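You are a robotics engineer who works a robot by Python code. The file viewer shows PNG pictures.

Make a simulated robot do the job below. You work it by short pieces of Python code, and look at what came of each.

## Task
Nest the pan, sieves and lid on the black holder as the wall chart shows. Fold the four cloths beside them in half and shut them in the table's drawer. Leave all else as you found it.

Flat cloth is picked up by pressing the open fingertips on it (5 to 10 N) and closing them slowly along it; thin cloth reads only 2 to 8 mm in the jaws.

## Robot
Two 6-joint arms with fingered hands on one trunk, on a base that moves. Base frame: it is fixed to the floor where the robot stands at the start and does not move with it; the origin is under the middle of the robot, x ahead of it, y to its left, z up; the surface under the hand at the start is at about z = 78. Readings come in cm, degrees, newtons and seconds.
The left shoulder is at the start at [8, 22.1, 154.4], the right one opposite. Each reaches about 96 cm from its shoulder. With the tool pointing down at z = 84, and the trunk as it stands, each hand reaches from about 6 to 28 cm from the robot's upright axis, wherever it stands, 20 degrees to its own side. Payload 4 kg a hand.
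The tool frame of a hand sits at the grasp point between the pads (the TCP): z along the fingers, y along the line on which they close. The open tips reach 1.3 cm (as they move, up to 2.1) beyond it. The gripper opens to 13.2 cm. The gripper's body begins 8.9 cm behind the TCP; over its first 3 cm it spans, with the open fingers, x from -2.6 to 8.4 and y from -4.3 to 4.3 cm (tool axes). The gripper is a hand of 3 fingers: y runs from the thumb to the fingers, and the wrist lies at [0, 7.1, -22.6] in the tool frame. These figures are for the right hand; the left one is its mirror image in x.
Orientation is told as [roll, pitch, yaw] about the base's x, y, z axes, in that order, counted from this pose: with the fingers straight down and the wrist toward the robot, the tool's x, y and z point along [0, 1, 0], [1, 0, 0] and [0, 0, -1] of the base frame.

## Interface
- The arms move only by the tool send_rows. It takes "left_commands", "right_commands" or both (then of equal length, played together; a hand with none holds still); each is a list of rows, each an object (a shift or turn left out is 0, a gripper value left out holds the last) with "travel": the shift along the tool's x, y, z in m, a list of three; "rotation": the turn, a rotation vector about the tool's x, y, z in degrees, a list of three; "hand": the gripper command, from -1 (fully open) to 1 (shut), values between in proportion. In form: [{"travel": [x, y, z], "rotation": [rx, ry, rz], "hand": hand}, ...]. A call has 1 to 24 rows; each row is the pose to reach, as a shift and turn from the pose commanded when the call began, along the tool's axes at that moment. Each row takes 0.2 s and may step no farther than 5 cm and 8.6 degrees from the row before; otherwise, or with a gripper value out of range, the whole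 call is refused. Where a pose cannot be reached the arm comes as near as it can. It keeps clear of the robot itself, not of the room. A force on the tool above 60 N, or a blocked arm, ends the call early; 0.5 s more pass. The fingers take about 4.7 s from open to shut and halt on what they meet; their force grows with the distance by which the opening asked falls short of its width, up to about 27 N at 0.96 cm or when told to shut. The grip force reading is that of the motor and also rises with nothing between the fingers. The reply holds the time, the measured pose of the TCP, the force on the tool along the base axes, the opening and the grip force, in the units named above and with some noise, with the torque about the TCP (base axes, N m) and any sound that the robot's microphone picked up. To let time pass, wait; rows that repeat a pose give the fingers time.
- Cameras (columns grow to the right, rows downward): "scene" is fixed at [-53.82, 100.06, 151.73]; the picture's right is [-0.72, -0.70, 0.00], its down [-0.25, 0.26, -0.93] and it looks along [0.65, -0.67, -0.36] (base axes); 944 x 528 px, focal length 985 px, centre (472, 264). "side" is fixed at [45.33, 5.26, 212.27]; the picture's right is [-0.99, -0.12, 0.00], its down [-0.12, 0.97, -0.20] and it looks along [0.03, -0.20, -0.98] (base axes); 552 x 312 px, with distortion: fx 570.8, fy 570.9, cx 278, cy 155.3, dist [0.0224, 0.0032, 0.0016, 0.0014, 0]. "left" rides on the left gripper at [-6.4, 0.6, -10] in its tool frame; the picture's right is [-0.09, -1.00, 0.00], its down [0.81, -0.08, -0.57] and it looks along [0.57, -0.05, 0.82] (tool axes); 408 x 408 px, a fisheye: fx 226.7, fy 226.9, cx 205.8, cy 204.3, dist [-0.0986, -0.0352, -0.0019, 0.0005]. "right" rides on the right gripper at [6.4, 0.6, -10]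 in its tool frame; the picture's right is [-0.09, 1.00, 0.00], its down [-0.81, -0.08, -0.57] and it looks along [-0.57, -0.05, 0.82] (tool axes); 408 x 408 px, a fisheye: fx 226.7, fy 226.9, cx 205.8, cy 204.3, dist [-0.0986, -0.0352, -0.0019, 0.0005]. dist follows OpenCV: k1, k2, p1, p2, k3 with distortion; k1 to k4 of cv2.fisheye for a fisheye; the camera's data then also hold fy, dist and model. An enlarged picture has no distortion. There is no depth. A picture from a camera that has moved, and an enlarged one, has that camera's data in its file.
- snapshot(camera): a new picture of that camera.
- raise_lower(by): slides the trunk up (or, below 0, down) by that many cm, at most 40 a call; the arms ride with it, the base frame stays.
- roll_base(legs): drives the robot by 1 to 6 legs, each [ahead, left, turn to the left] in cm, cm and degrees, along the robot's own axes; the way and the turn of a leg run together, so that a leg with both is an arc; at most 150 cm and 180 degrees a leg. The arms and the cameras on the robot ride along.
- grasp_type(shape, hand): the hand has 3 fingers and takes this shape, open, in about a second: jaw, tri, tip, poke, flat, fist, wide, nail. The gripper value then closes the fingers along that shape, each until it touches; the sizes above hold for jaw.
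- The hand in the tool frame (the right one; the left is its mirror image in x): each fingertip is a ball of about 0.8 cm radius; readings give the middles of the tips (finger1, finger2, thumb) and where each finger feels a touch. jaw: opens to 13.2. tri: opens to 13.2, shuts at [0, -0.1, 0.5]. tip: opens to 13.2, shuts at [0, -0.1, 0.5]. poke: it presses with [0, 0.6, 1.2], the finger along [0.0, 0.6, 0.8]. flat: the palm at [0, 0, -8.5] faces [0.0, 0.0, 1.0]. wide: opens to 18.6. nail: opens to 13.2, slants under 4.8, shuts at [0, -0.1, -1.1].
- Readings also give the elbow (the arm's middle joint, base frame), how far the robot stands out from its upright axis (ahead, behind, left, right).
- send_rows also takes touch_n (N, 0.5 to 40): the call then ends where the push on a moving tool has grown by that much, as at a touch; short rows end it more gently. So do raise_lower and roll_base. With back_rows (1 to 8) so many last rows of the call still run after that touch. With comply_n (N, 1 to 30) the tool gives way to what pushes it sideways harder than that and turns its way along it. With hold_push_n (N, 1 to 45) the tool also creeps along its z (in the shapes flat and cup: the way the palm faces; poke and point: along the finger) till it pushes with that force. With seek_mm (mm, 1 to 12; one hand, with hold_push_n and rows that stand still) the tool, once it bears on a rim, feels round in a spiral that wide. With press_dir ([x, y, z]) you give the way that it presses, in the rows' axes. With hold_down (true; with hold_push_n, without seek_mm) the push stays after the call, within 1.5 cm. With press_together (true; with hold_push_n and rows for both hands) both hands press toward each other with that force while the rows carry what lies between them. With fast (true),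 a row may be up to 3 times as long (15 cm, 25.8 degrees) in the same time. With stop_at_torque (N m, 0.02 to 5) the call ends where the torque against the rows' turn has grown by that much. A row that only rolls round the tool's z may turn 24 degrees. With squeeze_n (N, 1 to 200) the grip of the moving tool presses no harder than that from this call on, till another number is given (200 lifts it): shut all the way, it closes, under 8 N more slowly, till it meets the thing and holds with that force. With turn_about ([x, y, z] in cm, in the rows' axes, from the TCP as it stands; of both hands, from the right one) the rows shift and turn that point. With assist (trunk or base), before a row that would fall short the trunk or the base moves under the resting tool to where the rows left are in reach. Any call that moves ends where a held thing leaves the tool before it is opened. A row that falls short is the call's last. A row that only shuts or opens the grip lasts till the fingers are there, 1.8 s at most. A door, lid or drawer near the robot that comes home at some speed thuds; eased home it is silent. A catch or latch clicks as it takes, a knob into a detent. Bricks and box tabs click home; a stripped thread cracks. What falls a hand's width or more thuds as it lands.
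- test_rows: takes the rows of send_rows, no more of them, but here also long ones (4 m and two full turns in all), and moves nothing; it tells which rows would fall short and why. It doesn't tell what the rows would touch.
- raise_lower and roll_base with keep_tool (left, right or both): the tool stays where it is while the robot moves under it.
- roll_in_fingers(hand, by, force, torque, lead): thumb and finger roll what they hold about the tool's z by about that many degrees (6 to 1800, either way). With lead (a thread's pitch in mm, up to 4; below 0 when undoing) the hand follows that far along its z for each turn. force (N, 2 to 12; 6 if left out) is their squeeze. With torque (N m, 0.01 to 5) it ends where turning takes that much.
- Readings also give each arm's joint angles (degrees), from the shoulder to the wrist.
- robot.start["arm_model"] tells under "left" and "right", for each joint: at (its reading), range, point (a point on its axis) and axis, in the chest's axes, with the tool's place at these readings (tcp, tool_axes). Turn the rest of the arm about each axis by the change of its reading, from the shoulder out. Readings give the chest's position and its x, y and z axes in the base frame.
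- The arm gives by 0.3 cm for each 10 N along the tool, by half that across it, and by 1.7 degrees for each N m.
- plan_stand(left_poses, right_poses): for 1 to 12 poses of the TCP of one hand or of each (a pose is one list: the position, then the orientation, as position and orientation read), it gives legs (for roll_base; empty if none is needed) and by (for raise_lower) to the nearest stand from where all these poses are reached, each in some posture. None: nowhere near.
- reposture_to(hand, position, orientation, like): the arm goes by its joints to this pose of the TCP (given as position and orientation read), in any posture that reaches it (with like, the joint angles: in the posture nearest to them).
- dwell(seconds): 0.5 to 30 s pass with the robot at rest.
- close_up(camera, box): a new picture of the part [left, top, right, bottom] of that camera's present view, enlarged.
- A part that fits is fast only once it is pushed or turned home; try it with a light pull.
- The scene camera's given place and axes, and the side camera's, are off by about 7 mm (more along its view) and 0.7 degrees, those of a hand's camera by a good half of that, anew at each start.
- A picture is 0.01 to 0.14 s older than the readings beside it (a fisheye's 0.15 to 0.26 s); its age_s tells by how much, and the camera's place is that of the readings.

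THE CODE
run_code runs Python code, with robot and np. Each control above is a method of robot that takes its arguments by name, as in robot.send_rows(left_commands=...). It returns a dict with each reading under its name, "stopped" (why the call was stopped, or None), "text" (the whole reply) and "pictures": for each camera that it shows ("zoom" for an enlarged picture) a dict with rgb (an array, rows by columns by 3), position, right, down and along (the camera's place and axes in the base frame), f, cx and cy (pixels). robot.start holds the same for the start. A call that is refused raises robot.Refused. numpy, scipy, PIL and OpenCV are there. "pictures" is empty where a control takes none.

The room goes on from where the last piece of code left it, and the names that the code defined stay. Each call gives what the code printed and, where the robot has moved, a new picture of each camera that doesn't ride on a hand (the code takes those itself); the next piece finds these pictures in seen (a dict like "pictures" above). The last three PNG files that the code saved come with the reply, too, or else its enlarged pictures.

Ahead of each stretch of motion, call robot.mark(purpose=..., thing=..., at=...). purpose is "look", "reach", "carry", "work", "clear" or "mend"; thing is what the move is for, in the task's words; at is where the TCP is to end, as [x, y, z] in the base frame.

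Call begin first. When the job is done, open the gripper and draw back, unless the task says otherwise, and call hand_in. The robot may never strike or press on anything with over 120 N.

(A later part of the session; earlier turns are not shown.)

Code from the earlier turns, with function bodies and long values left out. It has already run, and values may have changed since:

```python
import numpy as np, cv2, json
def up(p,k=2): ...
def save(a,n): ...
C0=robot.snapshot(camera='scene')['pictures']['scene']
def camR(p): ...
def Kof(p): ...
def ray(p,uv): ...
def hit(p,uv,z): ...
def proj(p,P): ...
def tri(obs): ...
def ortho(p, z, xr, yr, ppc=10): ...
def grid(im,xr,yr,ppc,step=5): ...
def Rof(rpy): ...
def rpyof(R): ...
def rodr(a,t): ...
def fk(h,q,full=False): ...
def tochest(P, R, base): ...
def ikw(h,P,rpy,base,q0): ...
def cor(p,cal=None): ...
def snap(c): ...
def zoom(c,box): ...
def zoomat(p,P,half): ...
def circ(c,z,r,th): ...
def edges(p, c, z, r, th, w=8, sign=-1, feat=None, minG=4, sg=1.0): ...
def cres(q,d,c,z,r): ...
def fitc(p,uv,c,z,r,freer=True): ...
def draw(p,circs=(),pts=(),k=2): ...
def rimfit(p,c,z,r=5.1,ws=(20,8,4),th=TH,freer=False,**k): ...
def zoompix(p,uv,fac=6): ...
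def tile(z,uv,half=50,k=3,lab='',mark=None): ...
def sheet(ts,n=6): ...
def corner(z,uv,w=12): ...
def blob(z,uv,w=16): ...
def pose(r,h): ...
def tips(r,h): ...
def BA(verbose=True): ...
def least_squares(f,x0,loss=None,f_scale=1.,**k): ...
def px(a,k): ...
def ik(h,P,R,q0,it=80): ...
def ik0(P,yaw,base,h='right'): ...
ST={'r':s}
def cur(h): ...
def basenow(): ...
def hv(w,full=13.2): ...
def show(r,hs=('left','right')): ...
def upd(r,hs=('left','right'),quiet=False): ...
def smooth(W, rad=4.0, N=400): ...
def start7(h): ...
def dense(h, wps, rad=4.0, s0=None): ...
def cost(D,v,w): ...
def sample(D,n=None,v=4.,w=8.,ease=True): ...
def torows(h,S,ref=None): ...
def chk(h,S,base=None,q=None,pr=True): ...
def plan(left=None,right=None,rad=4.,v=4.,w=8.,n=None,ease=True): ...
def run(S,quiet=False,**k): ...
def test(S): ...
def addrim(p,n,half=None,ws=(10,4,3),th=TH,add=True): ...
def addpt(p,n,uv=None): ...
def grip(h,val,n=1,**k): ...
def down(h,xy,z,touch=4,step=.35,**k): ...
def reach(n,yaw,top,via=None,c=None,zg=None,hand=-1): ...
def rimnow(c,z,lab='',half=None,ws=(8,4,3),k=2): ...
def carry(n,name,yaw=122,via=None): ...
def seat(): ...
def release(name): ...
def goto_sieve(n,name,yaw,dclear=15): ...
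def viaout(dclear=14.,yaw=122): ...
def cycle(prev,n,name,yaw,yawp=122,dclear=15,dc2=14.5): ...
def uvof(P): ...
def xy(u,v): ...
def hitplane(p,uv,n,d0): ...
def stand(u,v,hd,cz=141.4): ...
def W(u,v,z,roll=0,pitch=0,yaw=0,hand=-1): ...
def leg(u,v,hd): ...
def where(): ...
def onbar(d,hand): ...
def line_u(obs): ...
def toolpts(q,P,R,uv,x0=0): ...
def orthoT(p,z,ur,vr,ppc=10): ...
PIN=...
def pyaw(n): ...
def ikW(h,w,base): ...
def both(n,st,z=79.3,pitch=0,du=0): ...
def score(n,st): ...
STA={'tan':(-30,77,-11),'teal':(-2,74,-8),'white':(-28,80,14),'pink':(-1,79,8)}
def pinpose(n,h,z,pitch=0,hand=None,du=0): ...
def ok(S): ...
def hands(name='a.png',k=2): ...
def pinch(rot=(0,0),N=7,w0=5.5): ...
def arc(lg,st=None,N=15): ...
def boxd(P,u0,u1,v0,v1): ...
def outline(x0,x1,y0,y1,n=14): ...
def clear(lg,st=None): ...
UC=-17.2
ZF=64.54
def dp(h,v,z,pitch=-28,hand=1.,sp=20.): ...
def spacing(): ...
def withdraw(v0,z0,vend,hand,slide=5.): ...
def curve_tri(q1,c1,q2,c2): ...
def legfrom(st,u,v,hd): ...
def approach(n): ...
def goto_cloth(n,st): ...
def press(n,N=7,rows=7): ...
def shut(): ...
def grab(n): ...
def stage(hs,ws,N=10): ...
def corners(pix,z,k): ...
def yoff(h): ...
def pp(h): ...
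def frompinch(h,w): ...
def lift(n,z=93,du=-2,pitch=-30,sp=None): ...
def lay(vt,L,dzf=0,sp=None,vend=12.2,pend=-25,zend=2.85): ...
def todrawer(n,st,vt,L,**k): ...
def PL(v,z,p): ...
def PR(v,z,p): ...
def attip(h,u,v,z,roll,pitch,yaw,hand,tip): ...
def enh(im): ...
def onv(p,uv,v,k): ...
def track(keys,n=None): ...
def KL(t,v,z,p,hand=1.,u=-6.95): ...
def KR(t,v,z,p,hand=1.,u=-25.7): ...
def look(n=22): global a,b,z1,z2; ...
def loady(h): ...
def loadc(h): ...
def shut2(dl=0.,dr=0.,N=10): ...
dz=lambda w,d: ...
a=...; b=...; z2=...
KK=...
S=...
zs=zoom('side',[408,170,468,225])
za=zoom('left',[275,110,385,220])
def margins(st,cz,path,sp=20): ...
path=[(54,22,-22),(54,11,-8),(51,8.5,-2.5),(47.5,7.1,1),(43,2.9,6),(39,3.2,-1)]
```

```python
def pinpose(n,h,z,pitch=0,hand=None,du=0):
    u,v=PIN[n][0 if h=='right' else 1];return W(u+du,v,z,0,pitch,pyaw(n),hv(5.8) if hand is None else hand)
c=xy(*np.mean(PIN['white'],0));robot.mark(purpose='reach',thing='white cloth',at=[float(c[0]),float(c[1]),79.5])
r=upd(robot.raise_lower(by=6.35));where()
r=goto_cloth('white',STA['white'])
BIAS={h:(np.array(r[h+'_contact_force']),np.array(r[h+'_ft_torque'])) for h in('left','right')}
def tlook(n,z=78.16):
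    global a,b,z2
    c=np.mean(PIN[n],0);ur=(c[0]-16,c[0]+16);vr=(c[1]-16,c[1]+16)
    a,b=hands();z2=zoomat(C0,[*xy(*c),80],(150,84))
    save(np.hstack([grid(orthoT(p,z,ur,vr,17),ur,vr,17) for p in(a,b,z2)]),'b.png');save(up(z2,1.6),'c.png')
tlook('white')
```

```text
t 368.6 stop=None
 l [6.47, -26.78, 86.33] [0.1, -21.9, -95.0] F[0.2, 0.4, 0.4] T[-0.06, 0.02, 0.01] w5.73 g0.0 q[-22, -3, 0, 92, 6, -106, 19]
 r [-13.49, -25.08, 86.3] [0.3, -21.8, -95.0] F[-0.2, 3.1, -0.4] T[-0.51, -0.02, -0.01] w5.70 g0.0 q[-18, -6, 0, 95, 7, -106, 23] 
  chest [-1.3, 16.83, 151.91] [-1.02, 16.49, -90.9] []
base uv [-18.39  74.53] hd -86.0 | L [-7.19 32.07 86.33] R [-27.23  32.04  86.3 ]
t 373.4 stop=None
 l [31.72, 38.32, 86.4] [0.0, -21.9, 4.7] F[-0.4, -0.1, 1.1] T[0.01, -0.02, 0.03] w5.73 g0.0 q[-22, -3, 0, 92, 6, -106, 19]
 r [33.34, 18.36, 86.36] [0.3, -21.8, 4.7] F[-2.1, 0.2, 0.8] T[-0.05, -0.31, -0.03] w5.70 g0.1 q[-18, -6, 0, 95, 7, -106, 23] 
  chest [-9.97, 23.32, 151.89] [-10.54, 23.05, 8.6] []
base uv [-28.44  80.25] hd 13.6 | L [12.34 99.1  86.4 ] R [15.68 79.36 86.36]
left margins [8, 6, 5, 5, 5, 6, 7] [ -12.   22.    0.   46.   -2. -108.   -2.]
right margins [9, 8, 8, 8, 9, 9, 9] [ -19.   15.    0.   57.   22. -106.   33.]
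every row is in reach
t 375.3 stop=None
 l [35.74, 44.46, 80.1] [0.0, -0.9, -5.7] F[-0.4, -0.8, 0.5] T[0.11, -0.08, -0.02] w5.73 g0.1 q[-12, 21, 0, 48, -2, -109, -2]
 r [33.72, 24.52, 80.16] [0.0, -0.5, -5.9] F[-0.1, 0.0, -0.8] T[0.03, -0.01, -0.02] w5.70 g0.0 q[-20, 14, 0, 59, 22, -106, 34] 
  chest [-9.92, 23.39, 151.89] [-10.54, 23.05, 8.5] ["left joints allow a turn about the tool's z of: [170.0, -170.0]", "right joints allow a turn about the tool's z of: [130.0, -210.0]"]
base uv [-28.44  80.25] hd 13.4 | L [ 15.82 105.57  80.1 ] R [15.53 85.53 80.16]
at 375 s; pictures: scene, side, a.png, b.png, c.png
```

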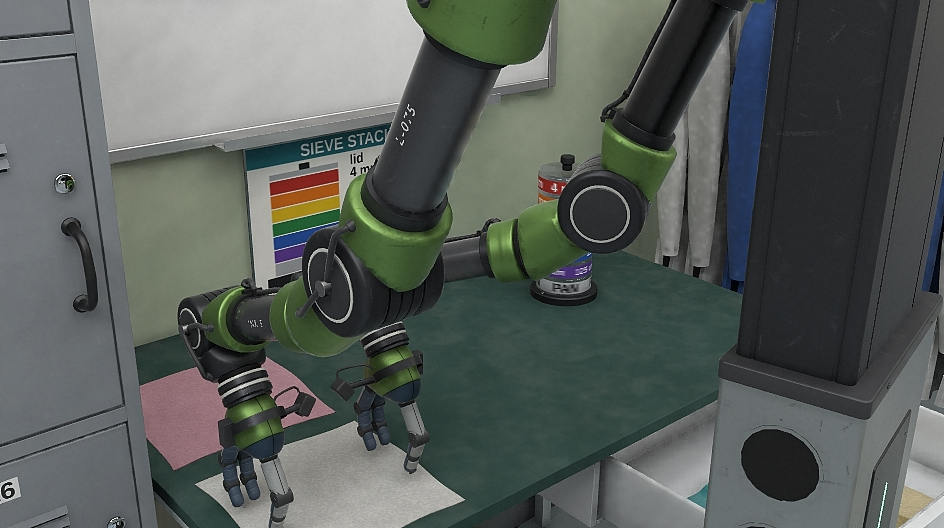

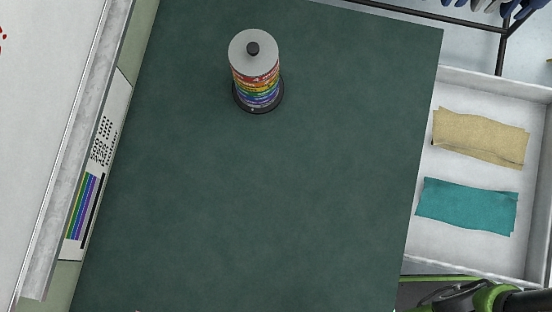

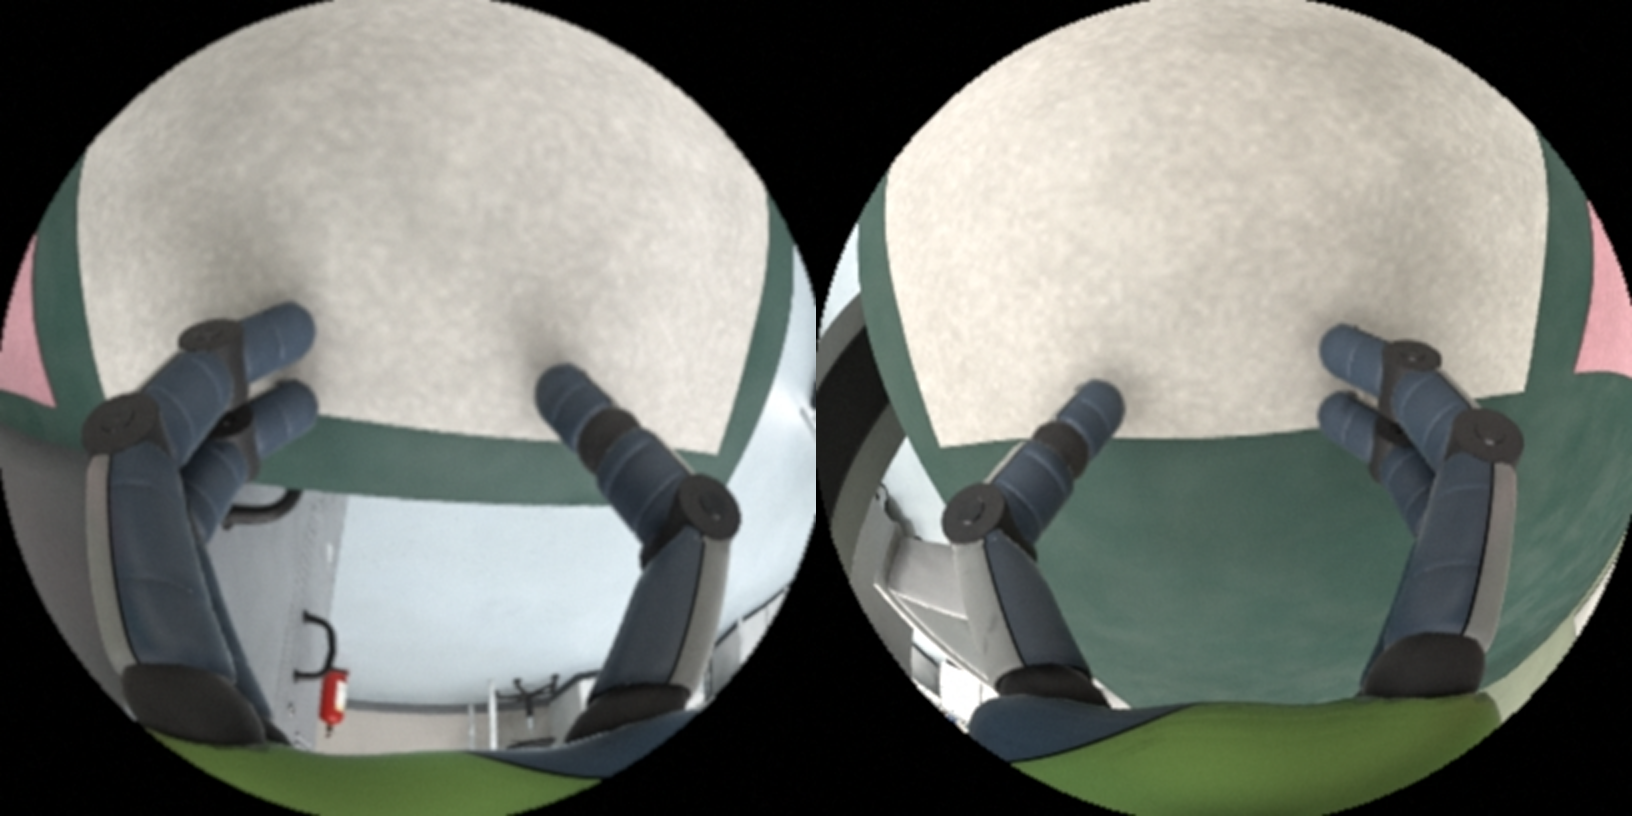

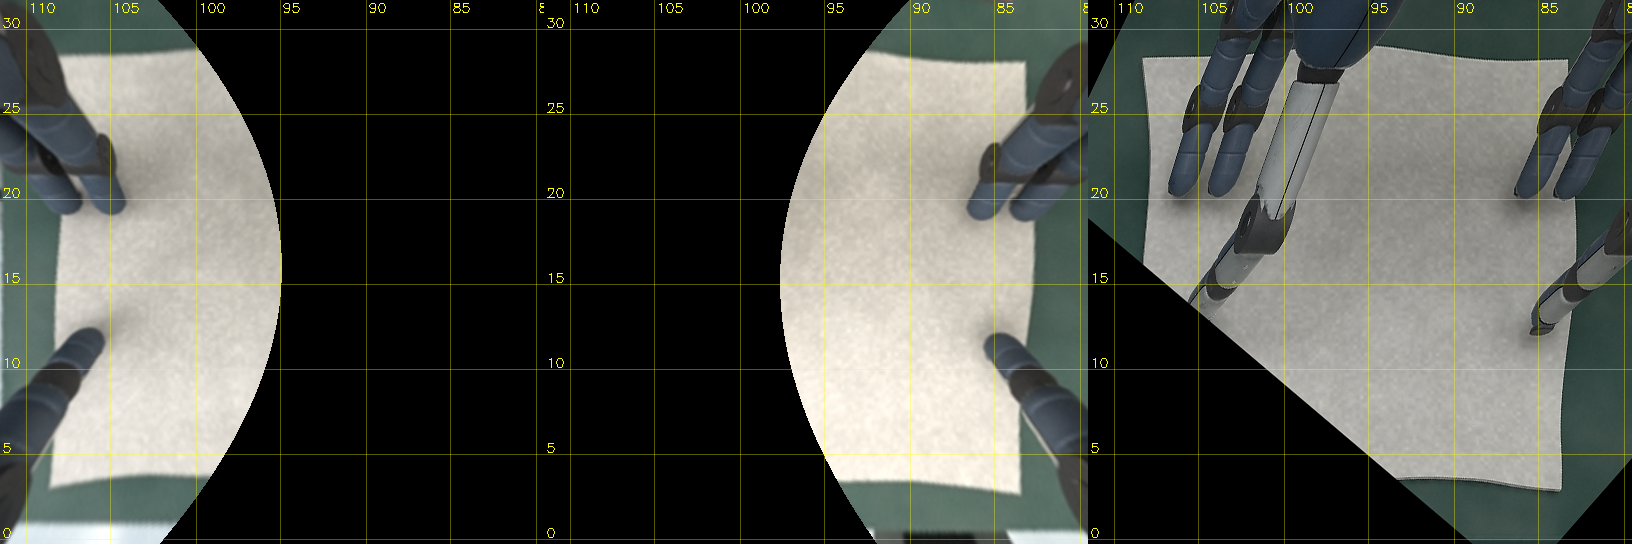

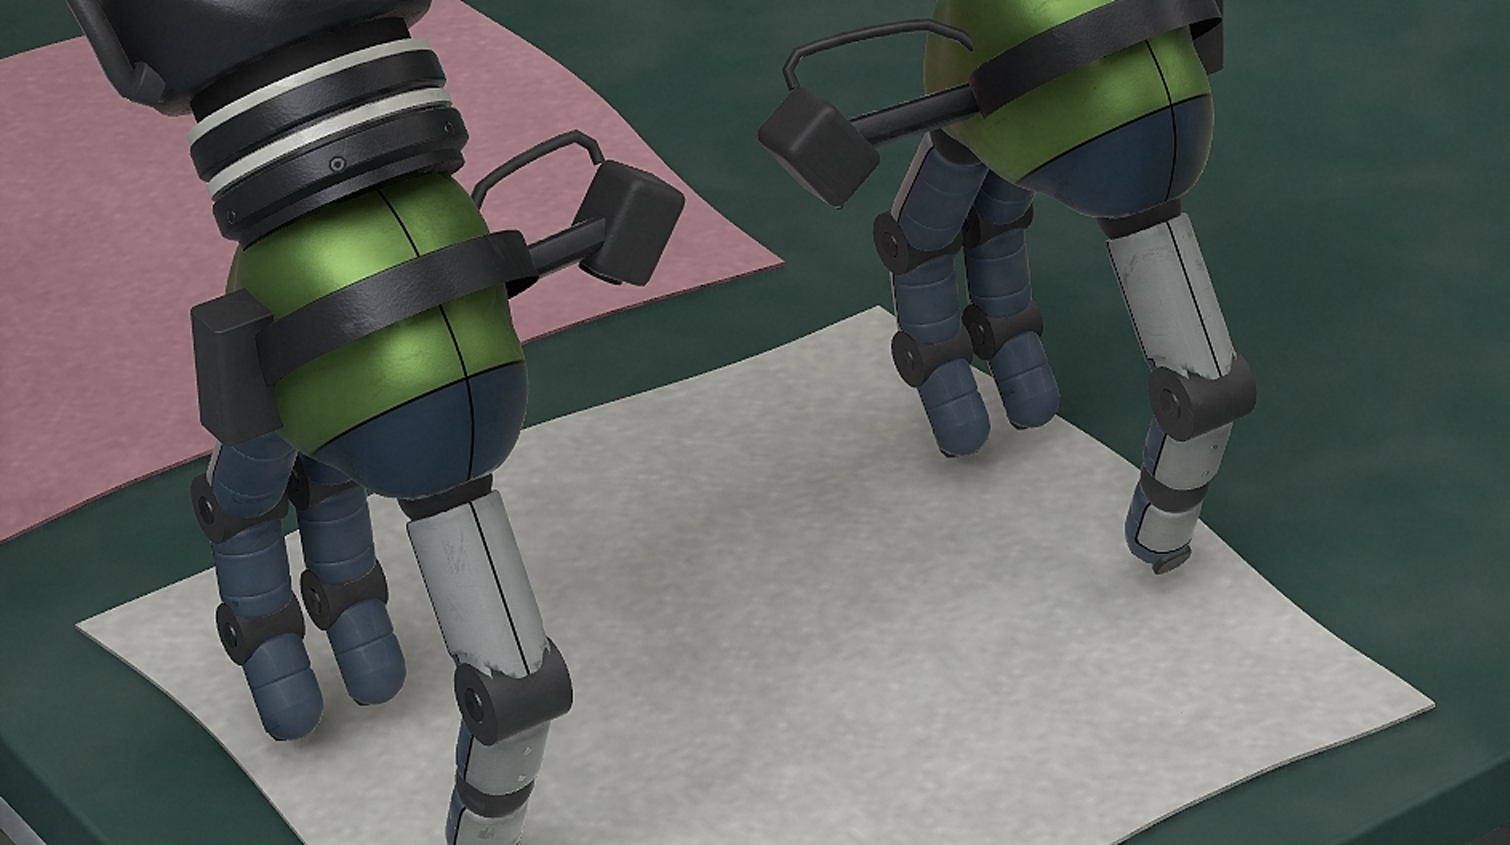

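```python
print(where())
```

```text
base uv [-28.44  80.25] hd 13.4 | L [ 15.82 105.57  80.1 ] R [15.53 85.53 80.16]
None
at 375 s; pictures: none, as the robot has not moved
```

```python
tlook('white');print(PIN,STA,pyaw('white'),pyaw('pink'));print(BIAS);print(ST['r']['text'])
```

```text
{'tan': ((15.0, 55.9), (16.3, 75.9)), 'teal': ((45.2, 55.7), (45.1, 75.7)), 'white': ((15.6, 85.5), (15.85, 105.5)), 'pink': ((44.85, 85.35), (45.8, 105.35))} {'tan': (-30, 77, -11), 'teal': (-2, 74, -8), 'white': (-28, 80, 14), 'pink': (-1, 79, 8)} -0.7161599454704085 -2.719505461272493
{'left': (array([-0.4, -0.8,  0.5]), array([ 0.11, -0.08, -0.02])), 'right': (array([-0.1,  0. , -0.8]), array([ 0.03, -0.01, -0.02]))}
time_s: 375.3
left_position: [35.74, 44.46, 80.1]
left_orientation: [0.0, -0.9, -5.7]
left_contact_force: [-0.4, -0.8, 0.5]
left_ft_torque: [0.11, -0.08, -0.02]
left_width: 5.73
left_grasp_force: 0.1
left_shape: jaw
left_fingertips: [[-1.28, 3.73, 0.52], [1.21, 3.6, 0.48], [0.02, -3.81, 0.41]]
left_joint angles: [-11.8, 21.4, 0.0, 48.3, -1.8, -108.6, -2.5]
left_elbow: [11.5, 45.4, 118.4]
right_position: [33.72, 24.52, 80.16]
right_orientation: [0.0, -0.5, -5.9]
right_contact_force: [-0.1, 0.0, -0.8]
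right_ft_torque: [0.03, -0.01, -0.02]
right_width: 5.7
right_grasp_force: 0.0
right_shape: jaw
right_fingertips: [[1.14, 3.68, 0.55], [-1.21, 3.63, 0.55], [0.01, -3.79, 0.41]]
right_joint angles: [-19.5, 14.4, 0.0, 58.6, 21.7, -106.0, 33.9]
right_elbow: [12.5, 8.8, 116.5]
left joints allow a turn about the tool's z of: [170.0, -170.0]
right joints allow a turn about the tool's z of: [130.0, -210.0]
trunk travel left (down, up): [-77.2, 6.8]
robot x, y, heading: [-10.54, 23.05, 8.5]
stands out: [61.0, 29.0, 31.0, 31.0]
chest position: [-9.92, 23.39, 151.89]
chest axes: [[0.9887, 0.1501, -0.0022], [-0.1501, 0.9887, -0.0001], [0.0021, 0.0005, 1.0]]
at 375 s; pictures: a.png, b.png, c.png
```

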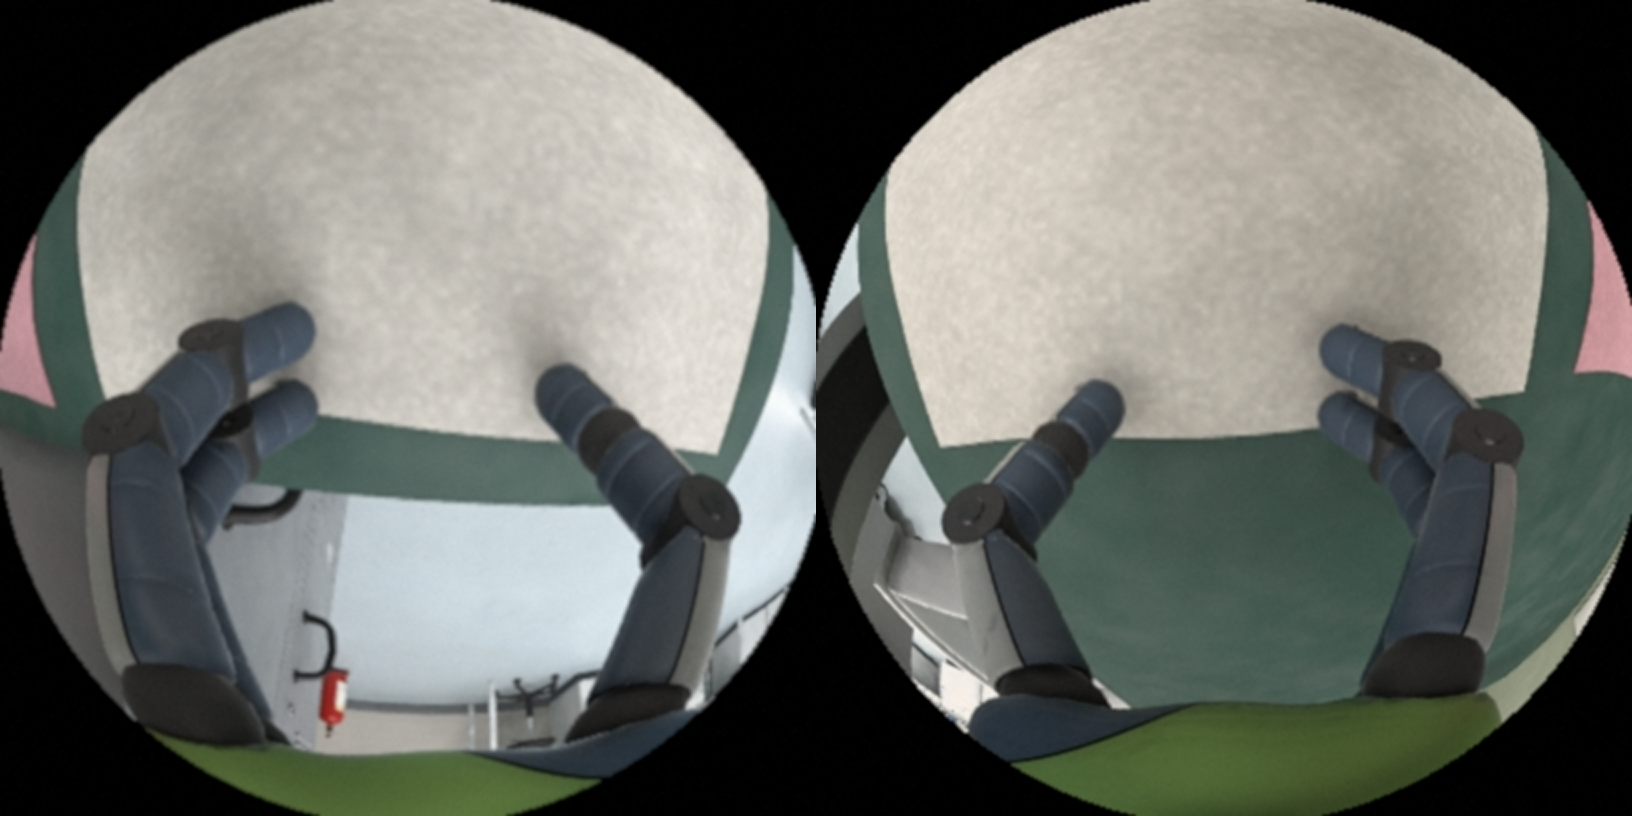

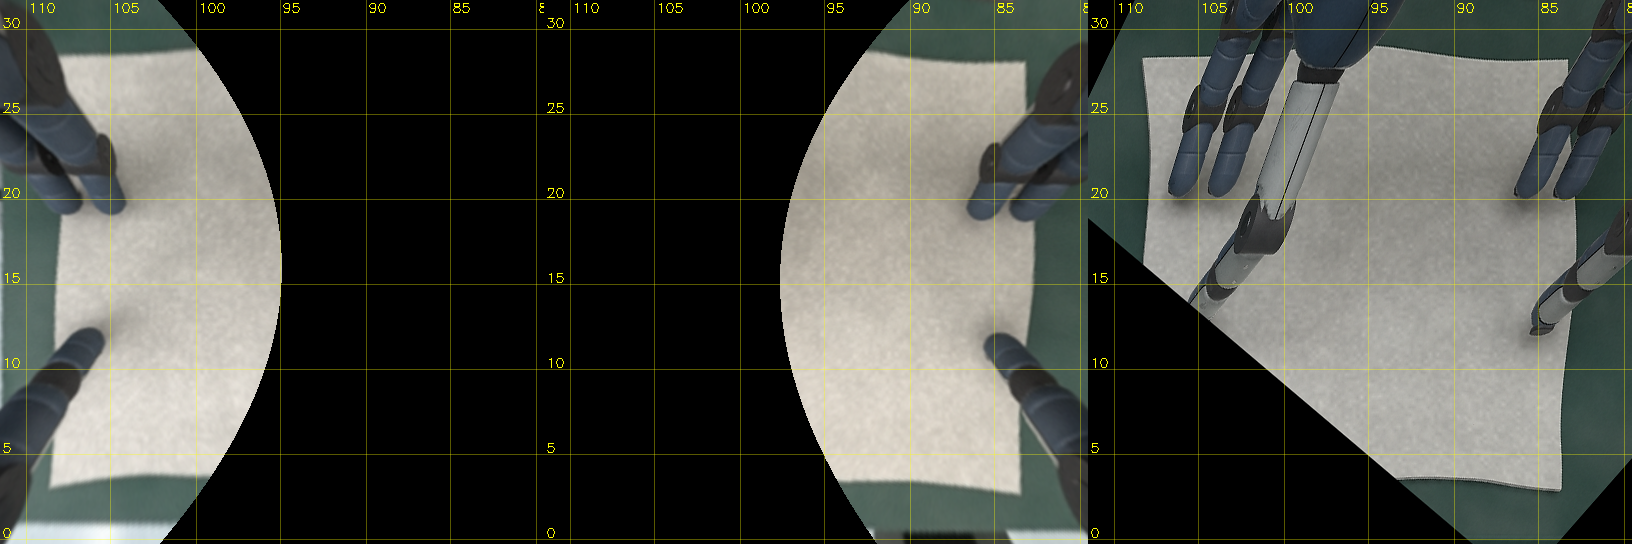

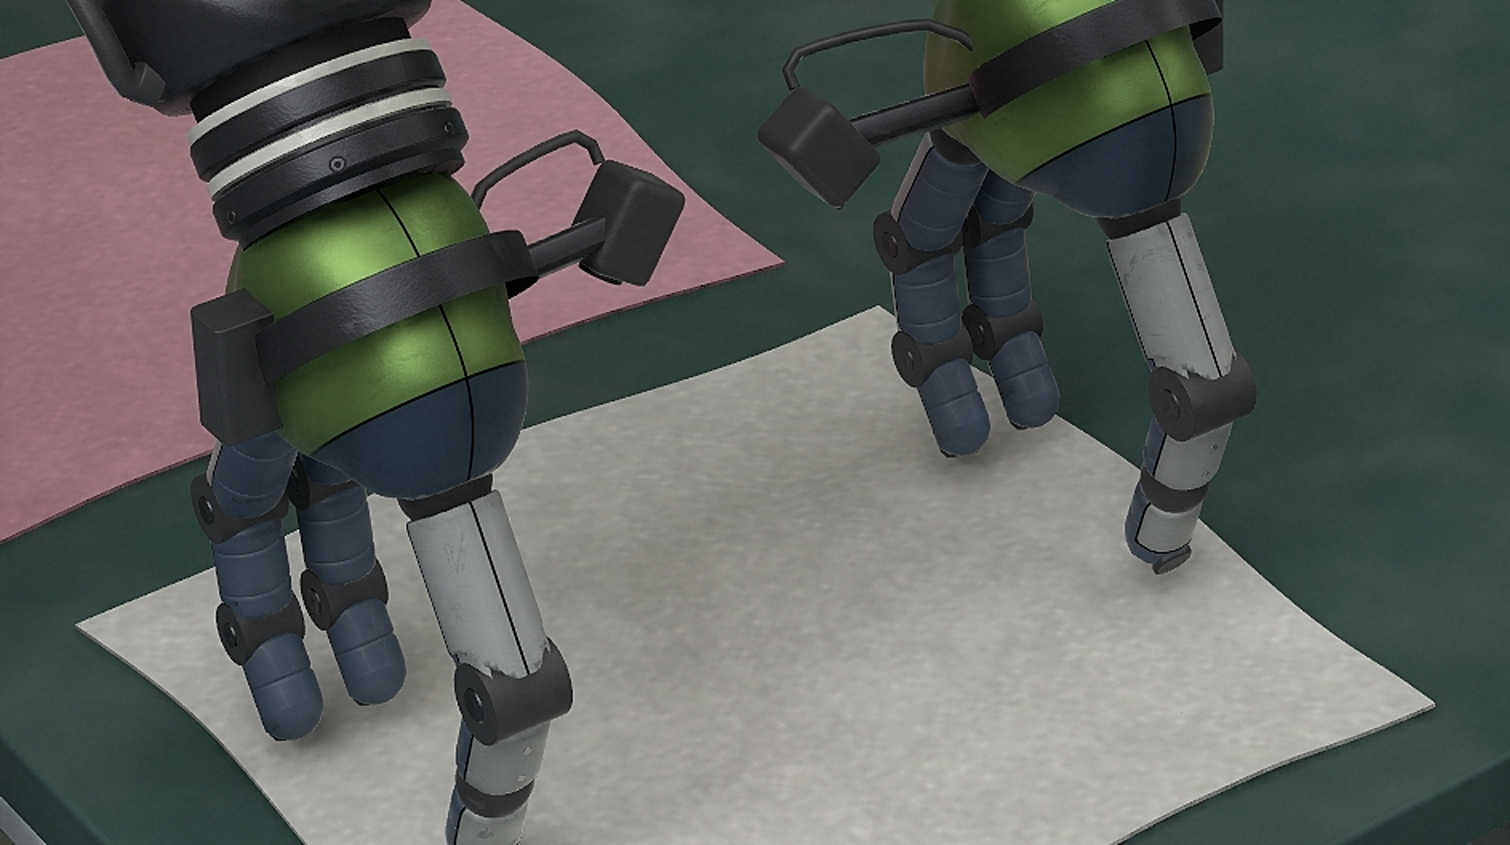

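```python
c=xy(*np.mean(PIN['white'],0));robot.mark(purpose='work',thing='white cloth',at=[float(c[0]),float(c[1]),79.4])
S={h:np.tile(pinpose('white',h,79.5,p),(6,1)) for h,p in(('left',-.2),('right',-.3))}
for h in S: chk(h,S[h])
r=run(S,hold_push_n=10);where()
for h in S: print(h,loadc(h),r[h+'_fingertips'],r.get(h+'_touch'))
print(r['text'])
```

```text
left margins [8, 8, 8, 8, 8, 8] [ -12.   23.    0.   43.   -2. -107.   -2.]
right margins [10, 10, 10, 10, 10, 10] [ -19.   16.    0.   55.   21. -105.   33.]
t 377.4 stop=None
 l [35.8, 44.36, 79.5] [0.0, -0.1, -5.7] F[-2.3, 2.2, 12.0] T[0.01, -0.06, 0.0] w5.63 g0.1 q[-12, 24, 0, 43, -2, -107, -2]
 r [33.77, 24.43, 79.44] [-0.1, -0.7, -5.5] F[-3.6, -1.4, 10.9] T[-0.11, -0.35, -0.01] w5.76 g0.0 q[-20, 16, 0, 56, 21, -104, 33] 
  chest [-10.18, 23.35, 151.9] [-10.54, 23.06, 8.5] ['left_mean force: [-1.24, 1.48, 11.64]', 'right_mean force: [-2.65, -1.8, 11.39]', 'right_touch: [-, -, [0.09, -4.18, 1.38]]', "left joints allow a turn about the tool's z of: [170.0, -170.0]", "right joints allow a turn about the tool's z of: [130.0, -210.0]"]
base uv [-28.44  80.26] hd 13.4 | L [ 15.89 105.47  79.5 ] R [15.59 85.44 79.44]
left {'N': 11.5, 'y': -0.1, 'x': -0.9} [[-1.28, 3.73, 0.52], [1.21, 3.6, 0.48], [-0.04, -3.9, 0.46]] None
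right {'N': 11.7, 'y': 3.0, 'x': -0.9} [[1.14, 3.68, 0.55], [-1.25, 3.71, 0.54], [0.01, -3.79, 0.41]] [None, None, [0.09, -4.18, 1.38]]
time_s: 377.4
left_position: [35.8, 44.36, 79.5]
left_orientation: [0.0, -0.1, -5.7]
left_contact_force: [-2.3, 2.2, 12.0]
left_mean force: [-1.24, 1.48, 11.64]
left_ft_torque: [0.01, -0.06, 0.0]
left_width: 5.63
left_grasp_force: 0.1
left_shape: jaw
left_fingertips: [[-1.28, 3.73, 0.52], [1.21, 3.6, 0.48], [-0.04, -3.9, 0.46]]
left_joint angles: [-11.9, 23.7, 0.0, 43.1, -1.7, -106.6, -2.4]
left_elbow: [12.9, 45.3, 119.1]
right_position: [33.77, 24.43, 79.44]
right_orientation: [-0.1, -0.7, -5.5]
right_contact_force: [-3.6, -1.4, 10.9]
right_mean force: [-2.65, -1.8, 11.39]
right_ft_torque: [-0.11, -0.35, -0.01]
right_width: 5.76
right_grasp_force: 0.0
right_shape: jaw
right_fingertips: [[1.14, 3.68, 0.55], [-1.25, 3.71, 0.54], [0.01, -3.79, 0.41]]
right_touch: [-, -, [0.09, -4.18, 1.38]]
right_joint angles: [-19.5, 15.5, 0.0, 55.6, 21.1, -104.4, 32.8]
right_elbow: [13.0, 9.1, 116.8]
left joints allow a turn about the tool's z of: [170.0, -170.0]
right joints allow a turn about the tool's z of: [130.0, -210.0]
trunk travel left (down, up): [-77.2, 6.8]
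robot x, y, heading: [-10.54, 23.06, 8.5]
stands out: [62.0, 29.0, 31.0, 31.0]
chest position: [-10.18, 23.35, 151.9]
chest axes: [[0.9887, 0.1502, -0.0004], [-0.1502, 0.9887, -0.0001], [0.0003, 0.0002, 1.0]]
at 377 s; pictures: scene, side
```

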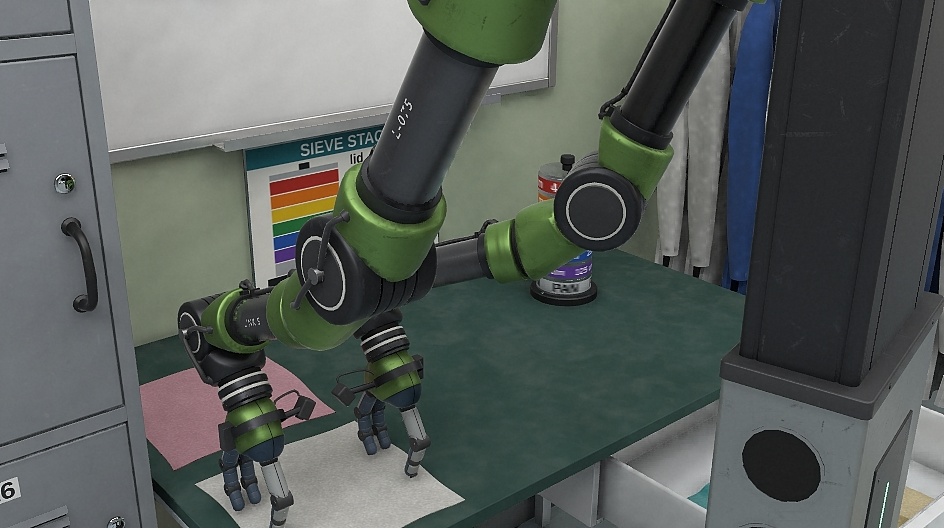

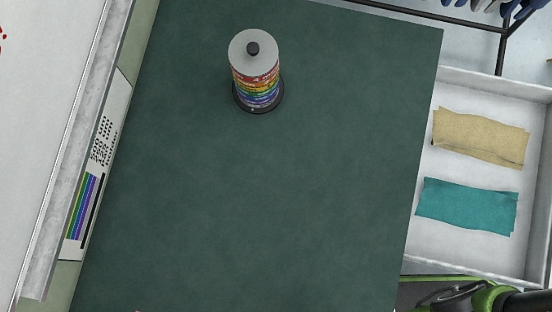

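```python
r=upd(robot.dwell(seconds=0.5))
for h in S: print(h,loadc(h),r[h+'_fingertips'],r.get(h+'_touch'))
z=zoomat(C0,[*xy(15.6,85.5),79],(50,28));save(z['rgb'],'b.png')
```

```text
t 377.9 stop=None
 l [35.82, 44.36, 79.5] [0.1, -0.2, -5.7] F[-2.9, 1.9, 11.0] T[0.07, -0.14, 0.0] w5.66 g0.1 q[-12, 24, 0, 43, -2, -106, -2]
 r [33.76, 24.43, 79.49] [-0.1, -0.5, -5.5] F[-3.6, -1.9, 11.1] T[-0.03, -0.14, -0.02] w5.70 g0.2 q[-19, 16, 0, 55, 21, -105, 33] 
  chest [-10.2, 23.35, 151.9] [-10.54, 23.06, 8.5] ['left_mean force: [-2.35, 2.03, 11.59]', 'right_mean force: [-3.52, -1.7, 11.32]', 'right_touch: [-, -, [-0.02, -4.1, 1.48]]']
left {'N': 10.5, 'y': 0.6, 'x': -0.3} [[-1.22, 3.58, 0.53], [1.21, 3.6, 0.48], [-0.04, -3.9, 0.46]] None
right {'N': 11.9, 'y': 1.1, 'x': -0.4} [[1.16, 3.73, 0.58], [-1.25, 3.71, 0.54], [0.03, -3.82, 0.49]] [None, None, [-0.02, -4.1, 1.48]]
at 378 s; pictures: scene, side, b.png
```

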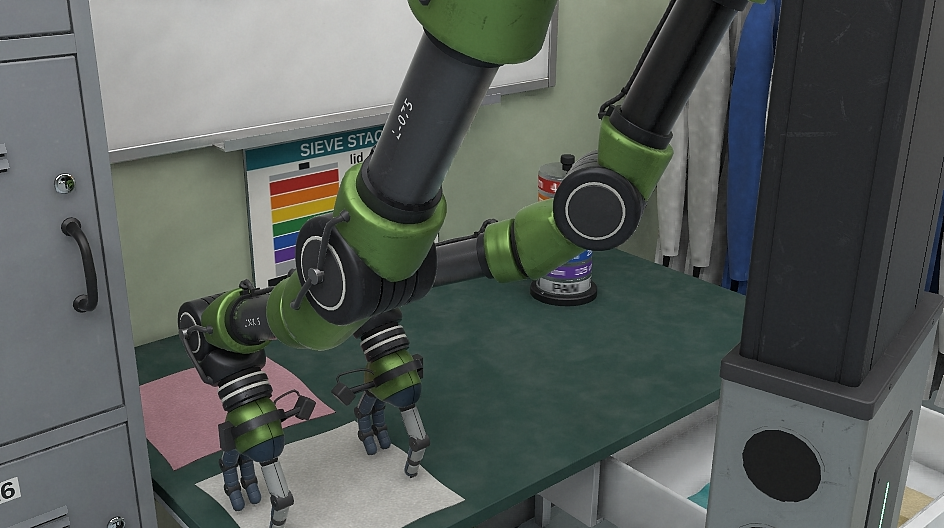

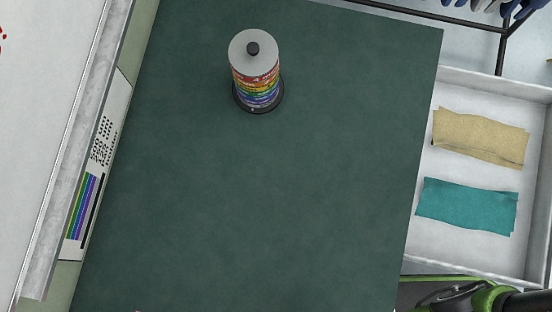

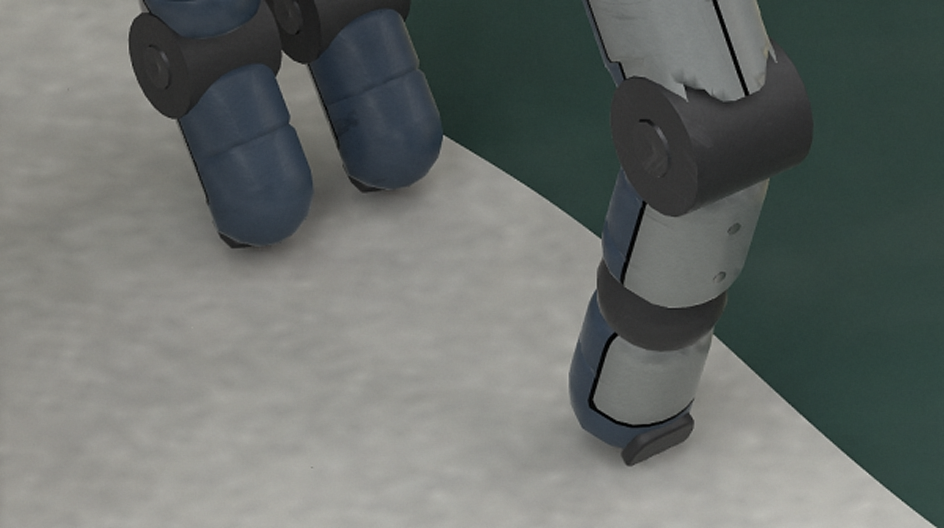

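```python
r=shut2(0.,-0.1);tlook('white')
```

```text
t 383.5 stop=None
 l [35.79, 44.29, 79.3] [0.0, -0.2, -5.7] F[-0.6, -0.5, 7.9] T[0.09, -0.06, 0.03] w1.31 g26.7 q[-12, 24, 0, 43, -2, -106, -2]
 r [33.89, 24.47, 79.31] [0.0, -0.7, -5.4] F[-1.6, -0.3, 8.5] T[-0.07, -0.26, 0.03] w0.90 g26.7 q[-20, 16, 0, 55, 21, -104, 32] 
  chest [-10.06, 23.34, 151.9] [-10.53, 23.05, 8.5] ['left_mean force: [-1.91, -0.56, 10.42]', 'right_mean force: [-0.22, 0.01, 4.5]', "left joints allow a turn about the tool's z of: [170.0, -170.0]", "right joints allow a turn about the tool's z of: [130.0, -210.0]"]
[[-1.28, 2.27, 0.45], [1.11, 2.21, 0.32], [-0.01, 0.62, -0.42]] [[1.23, 2.06, 0.42], [-1.28, 2.25, 0.29], [0.06, 0.99, -0.25]]
base uv [-28.43  80.25] hd 13.4 | L [ 15.88 105.4   79.3 ] R [15.7  85.49 79.31]
at 384 s; pictures: scene, side, a.png, b.png, c.png
```

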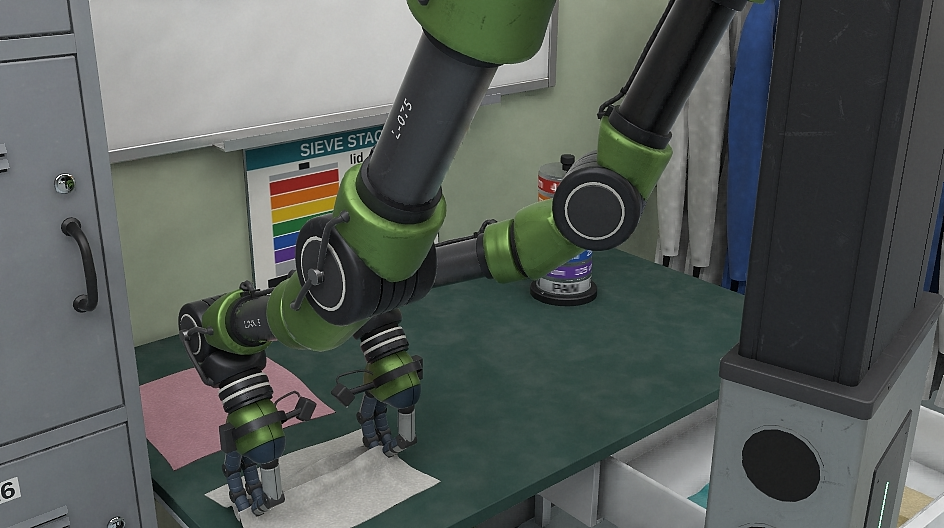

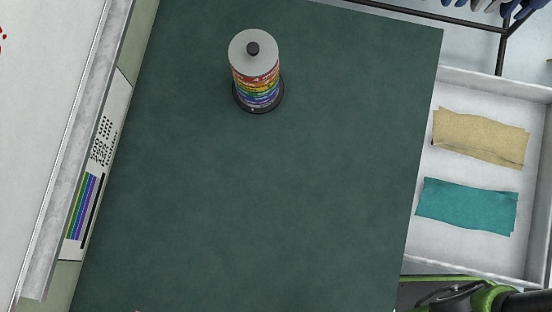

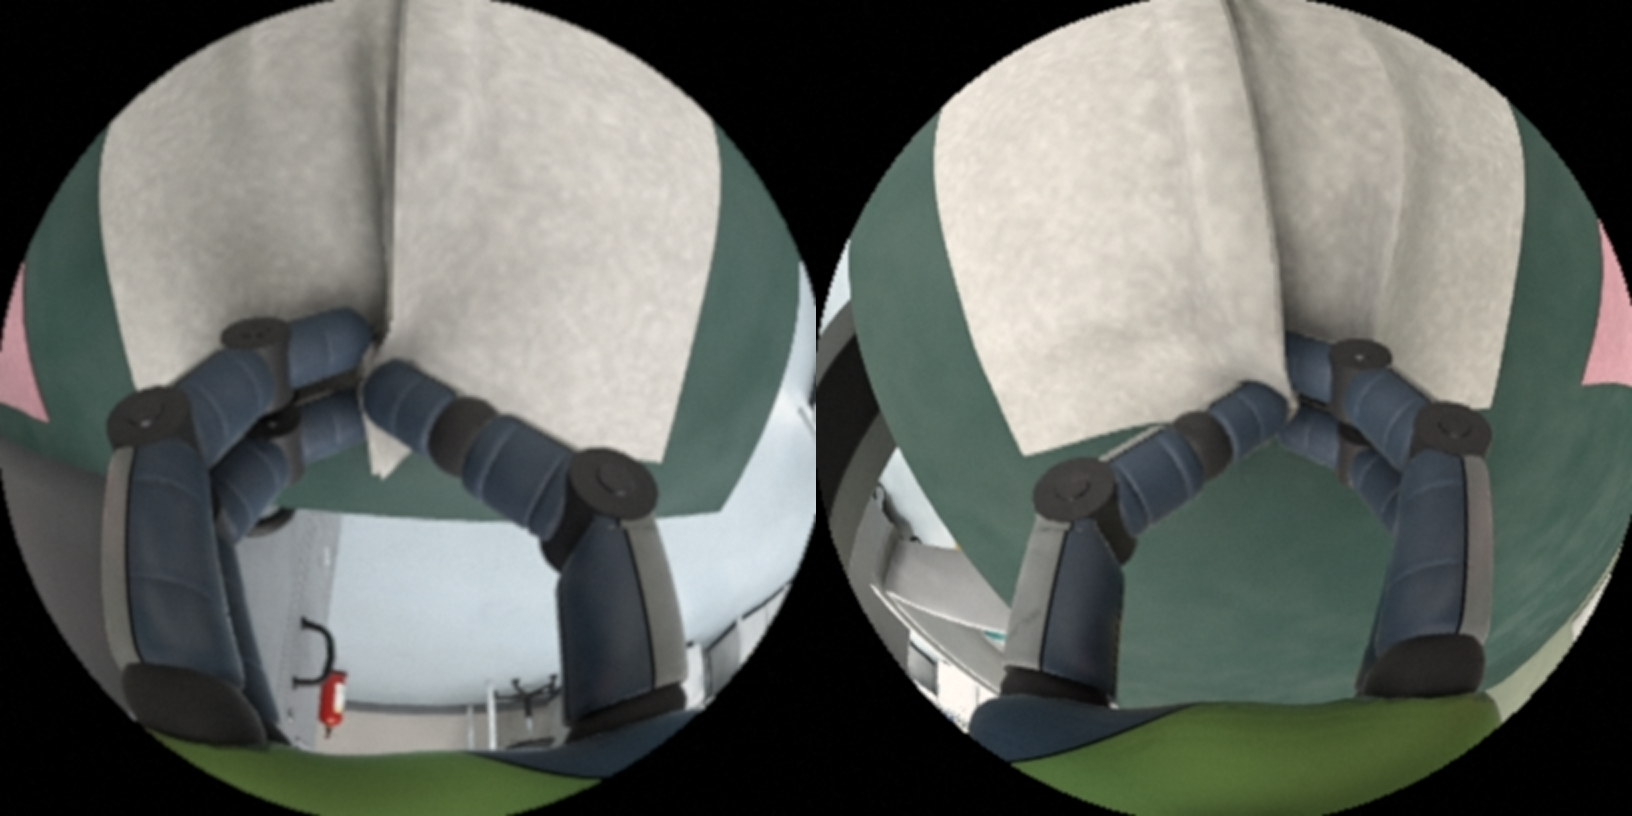

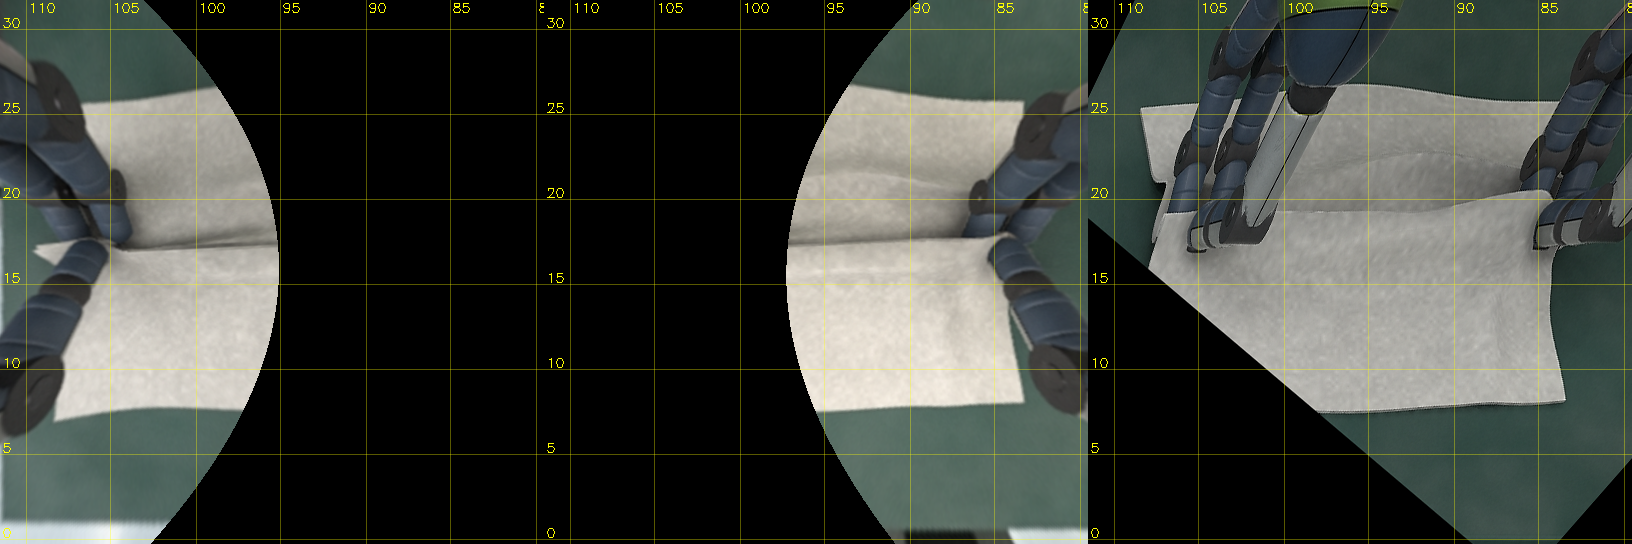

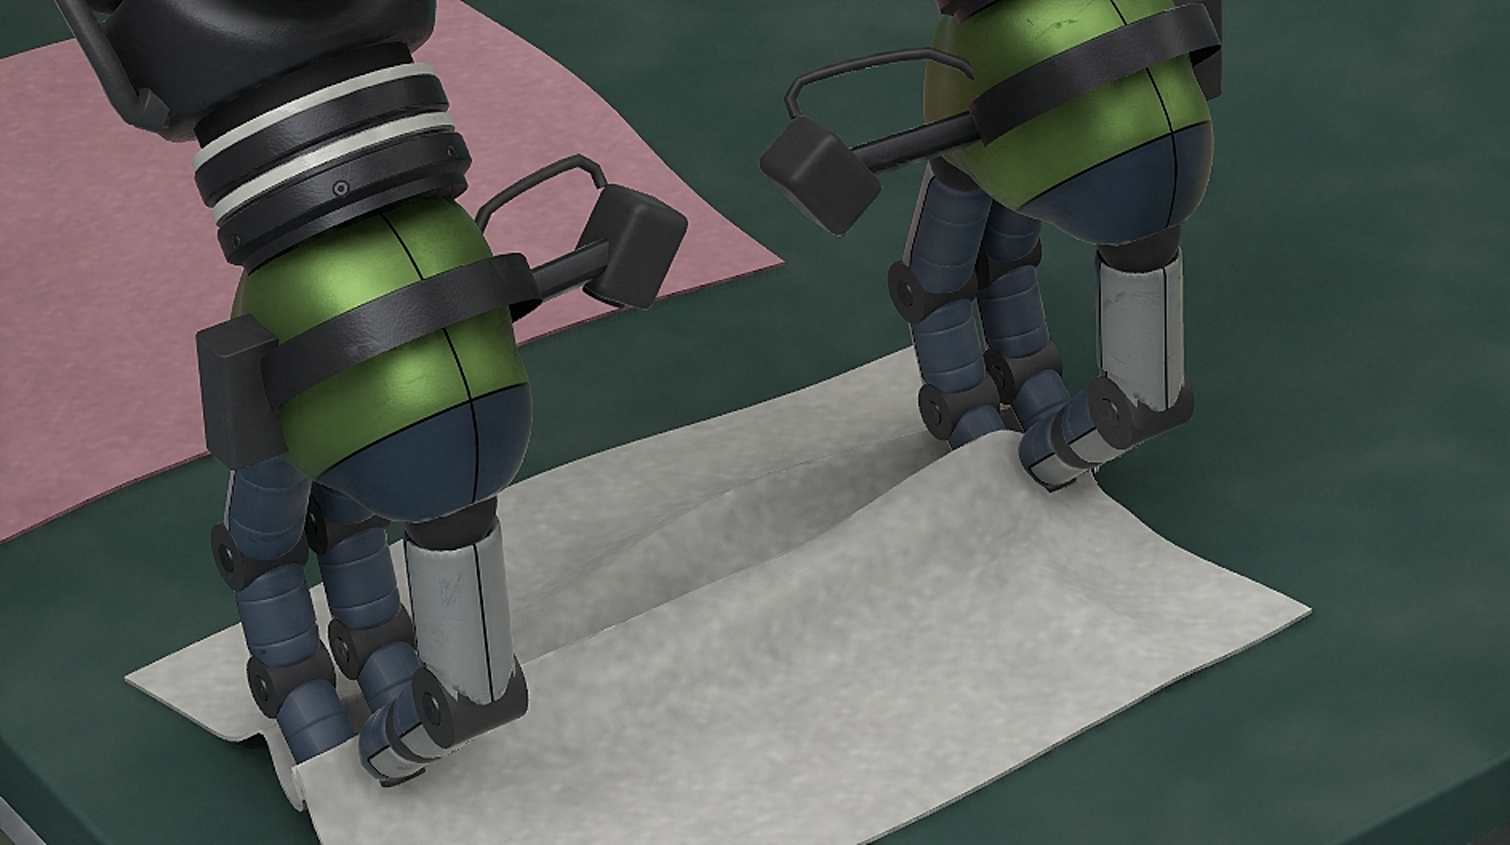

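```python
z=lift('white')
```

```text
left margins [7, 5, 4, 4, 4, 4, 5, 5, 6, 7] [ -11.   -5.    0.  104.   -1. -108.   -3.]
right margins [10, 9, 9, 9, 9, 9, 9, 10, 10, 10] [ -32.   -6.    0.  104.    8. -105.   48.]
spacing 19.903694989699233
every row is in reach
t 386.1 stop=None
 l [34.13, 44.4, 92.02] [-0.2, -29.6, -5.7] F[-0.8, -1.3, 1.3] T[-0.02, -0.03, 0.0] w0.83 g26.9 q[-11, -5, 0, 103, 0, -108, -4]
 r [31.98, 24.65, 91.99] [0.1, -29.4, -5.5] F[-2.0, 1.3, -0.4] T[0.04, -0.34, 0.02] w0.80 g27.3 q[-32, -6, 0, 104, 8, -105, 48] 
  chest [-10.06, 23.38, 151.89] [-10.54, 23.05, 8.5] ["left joints allow a turn about the tool's z of: [160.0, -170.0]", "right joints allow a turn about the tool's z of: [110.0, -30.0]"]
[[-1.1, 1.96, 0.39], [1.2, 2.04, 0.38], [-0.03, 0.92, -0.2]] [[1.3, 1.85, 0.34], [-1.17, 2.08, 0.29], [0.06, 0.99, -0.25]]
base uv [-28.44  80.25] hd 13.4 | L [ 14.22 105.37  92.02] R [13.78 85.51 91.99]
at 387 s; pictures: scene, side, a.png, b.png
```

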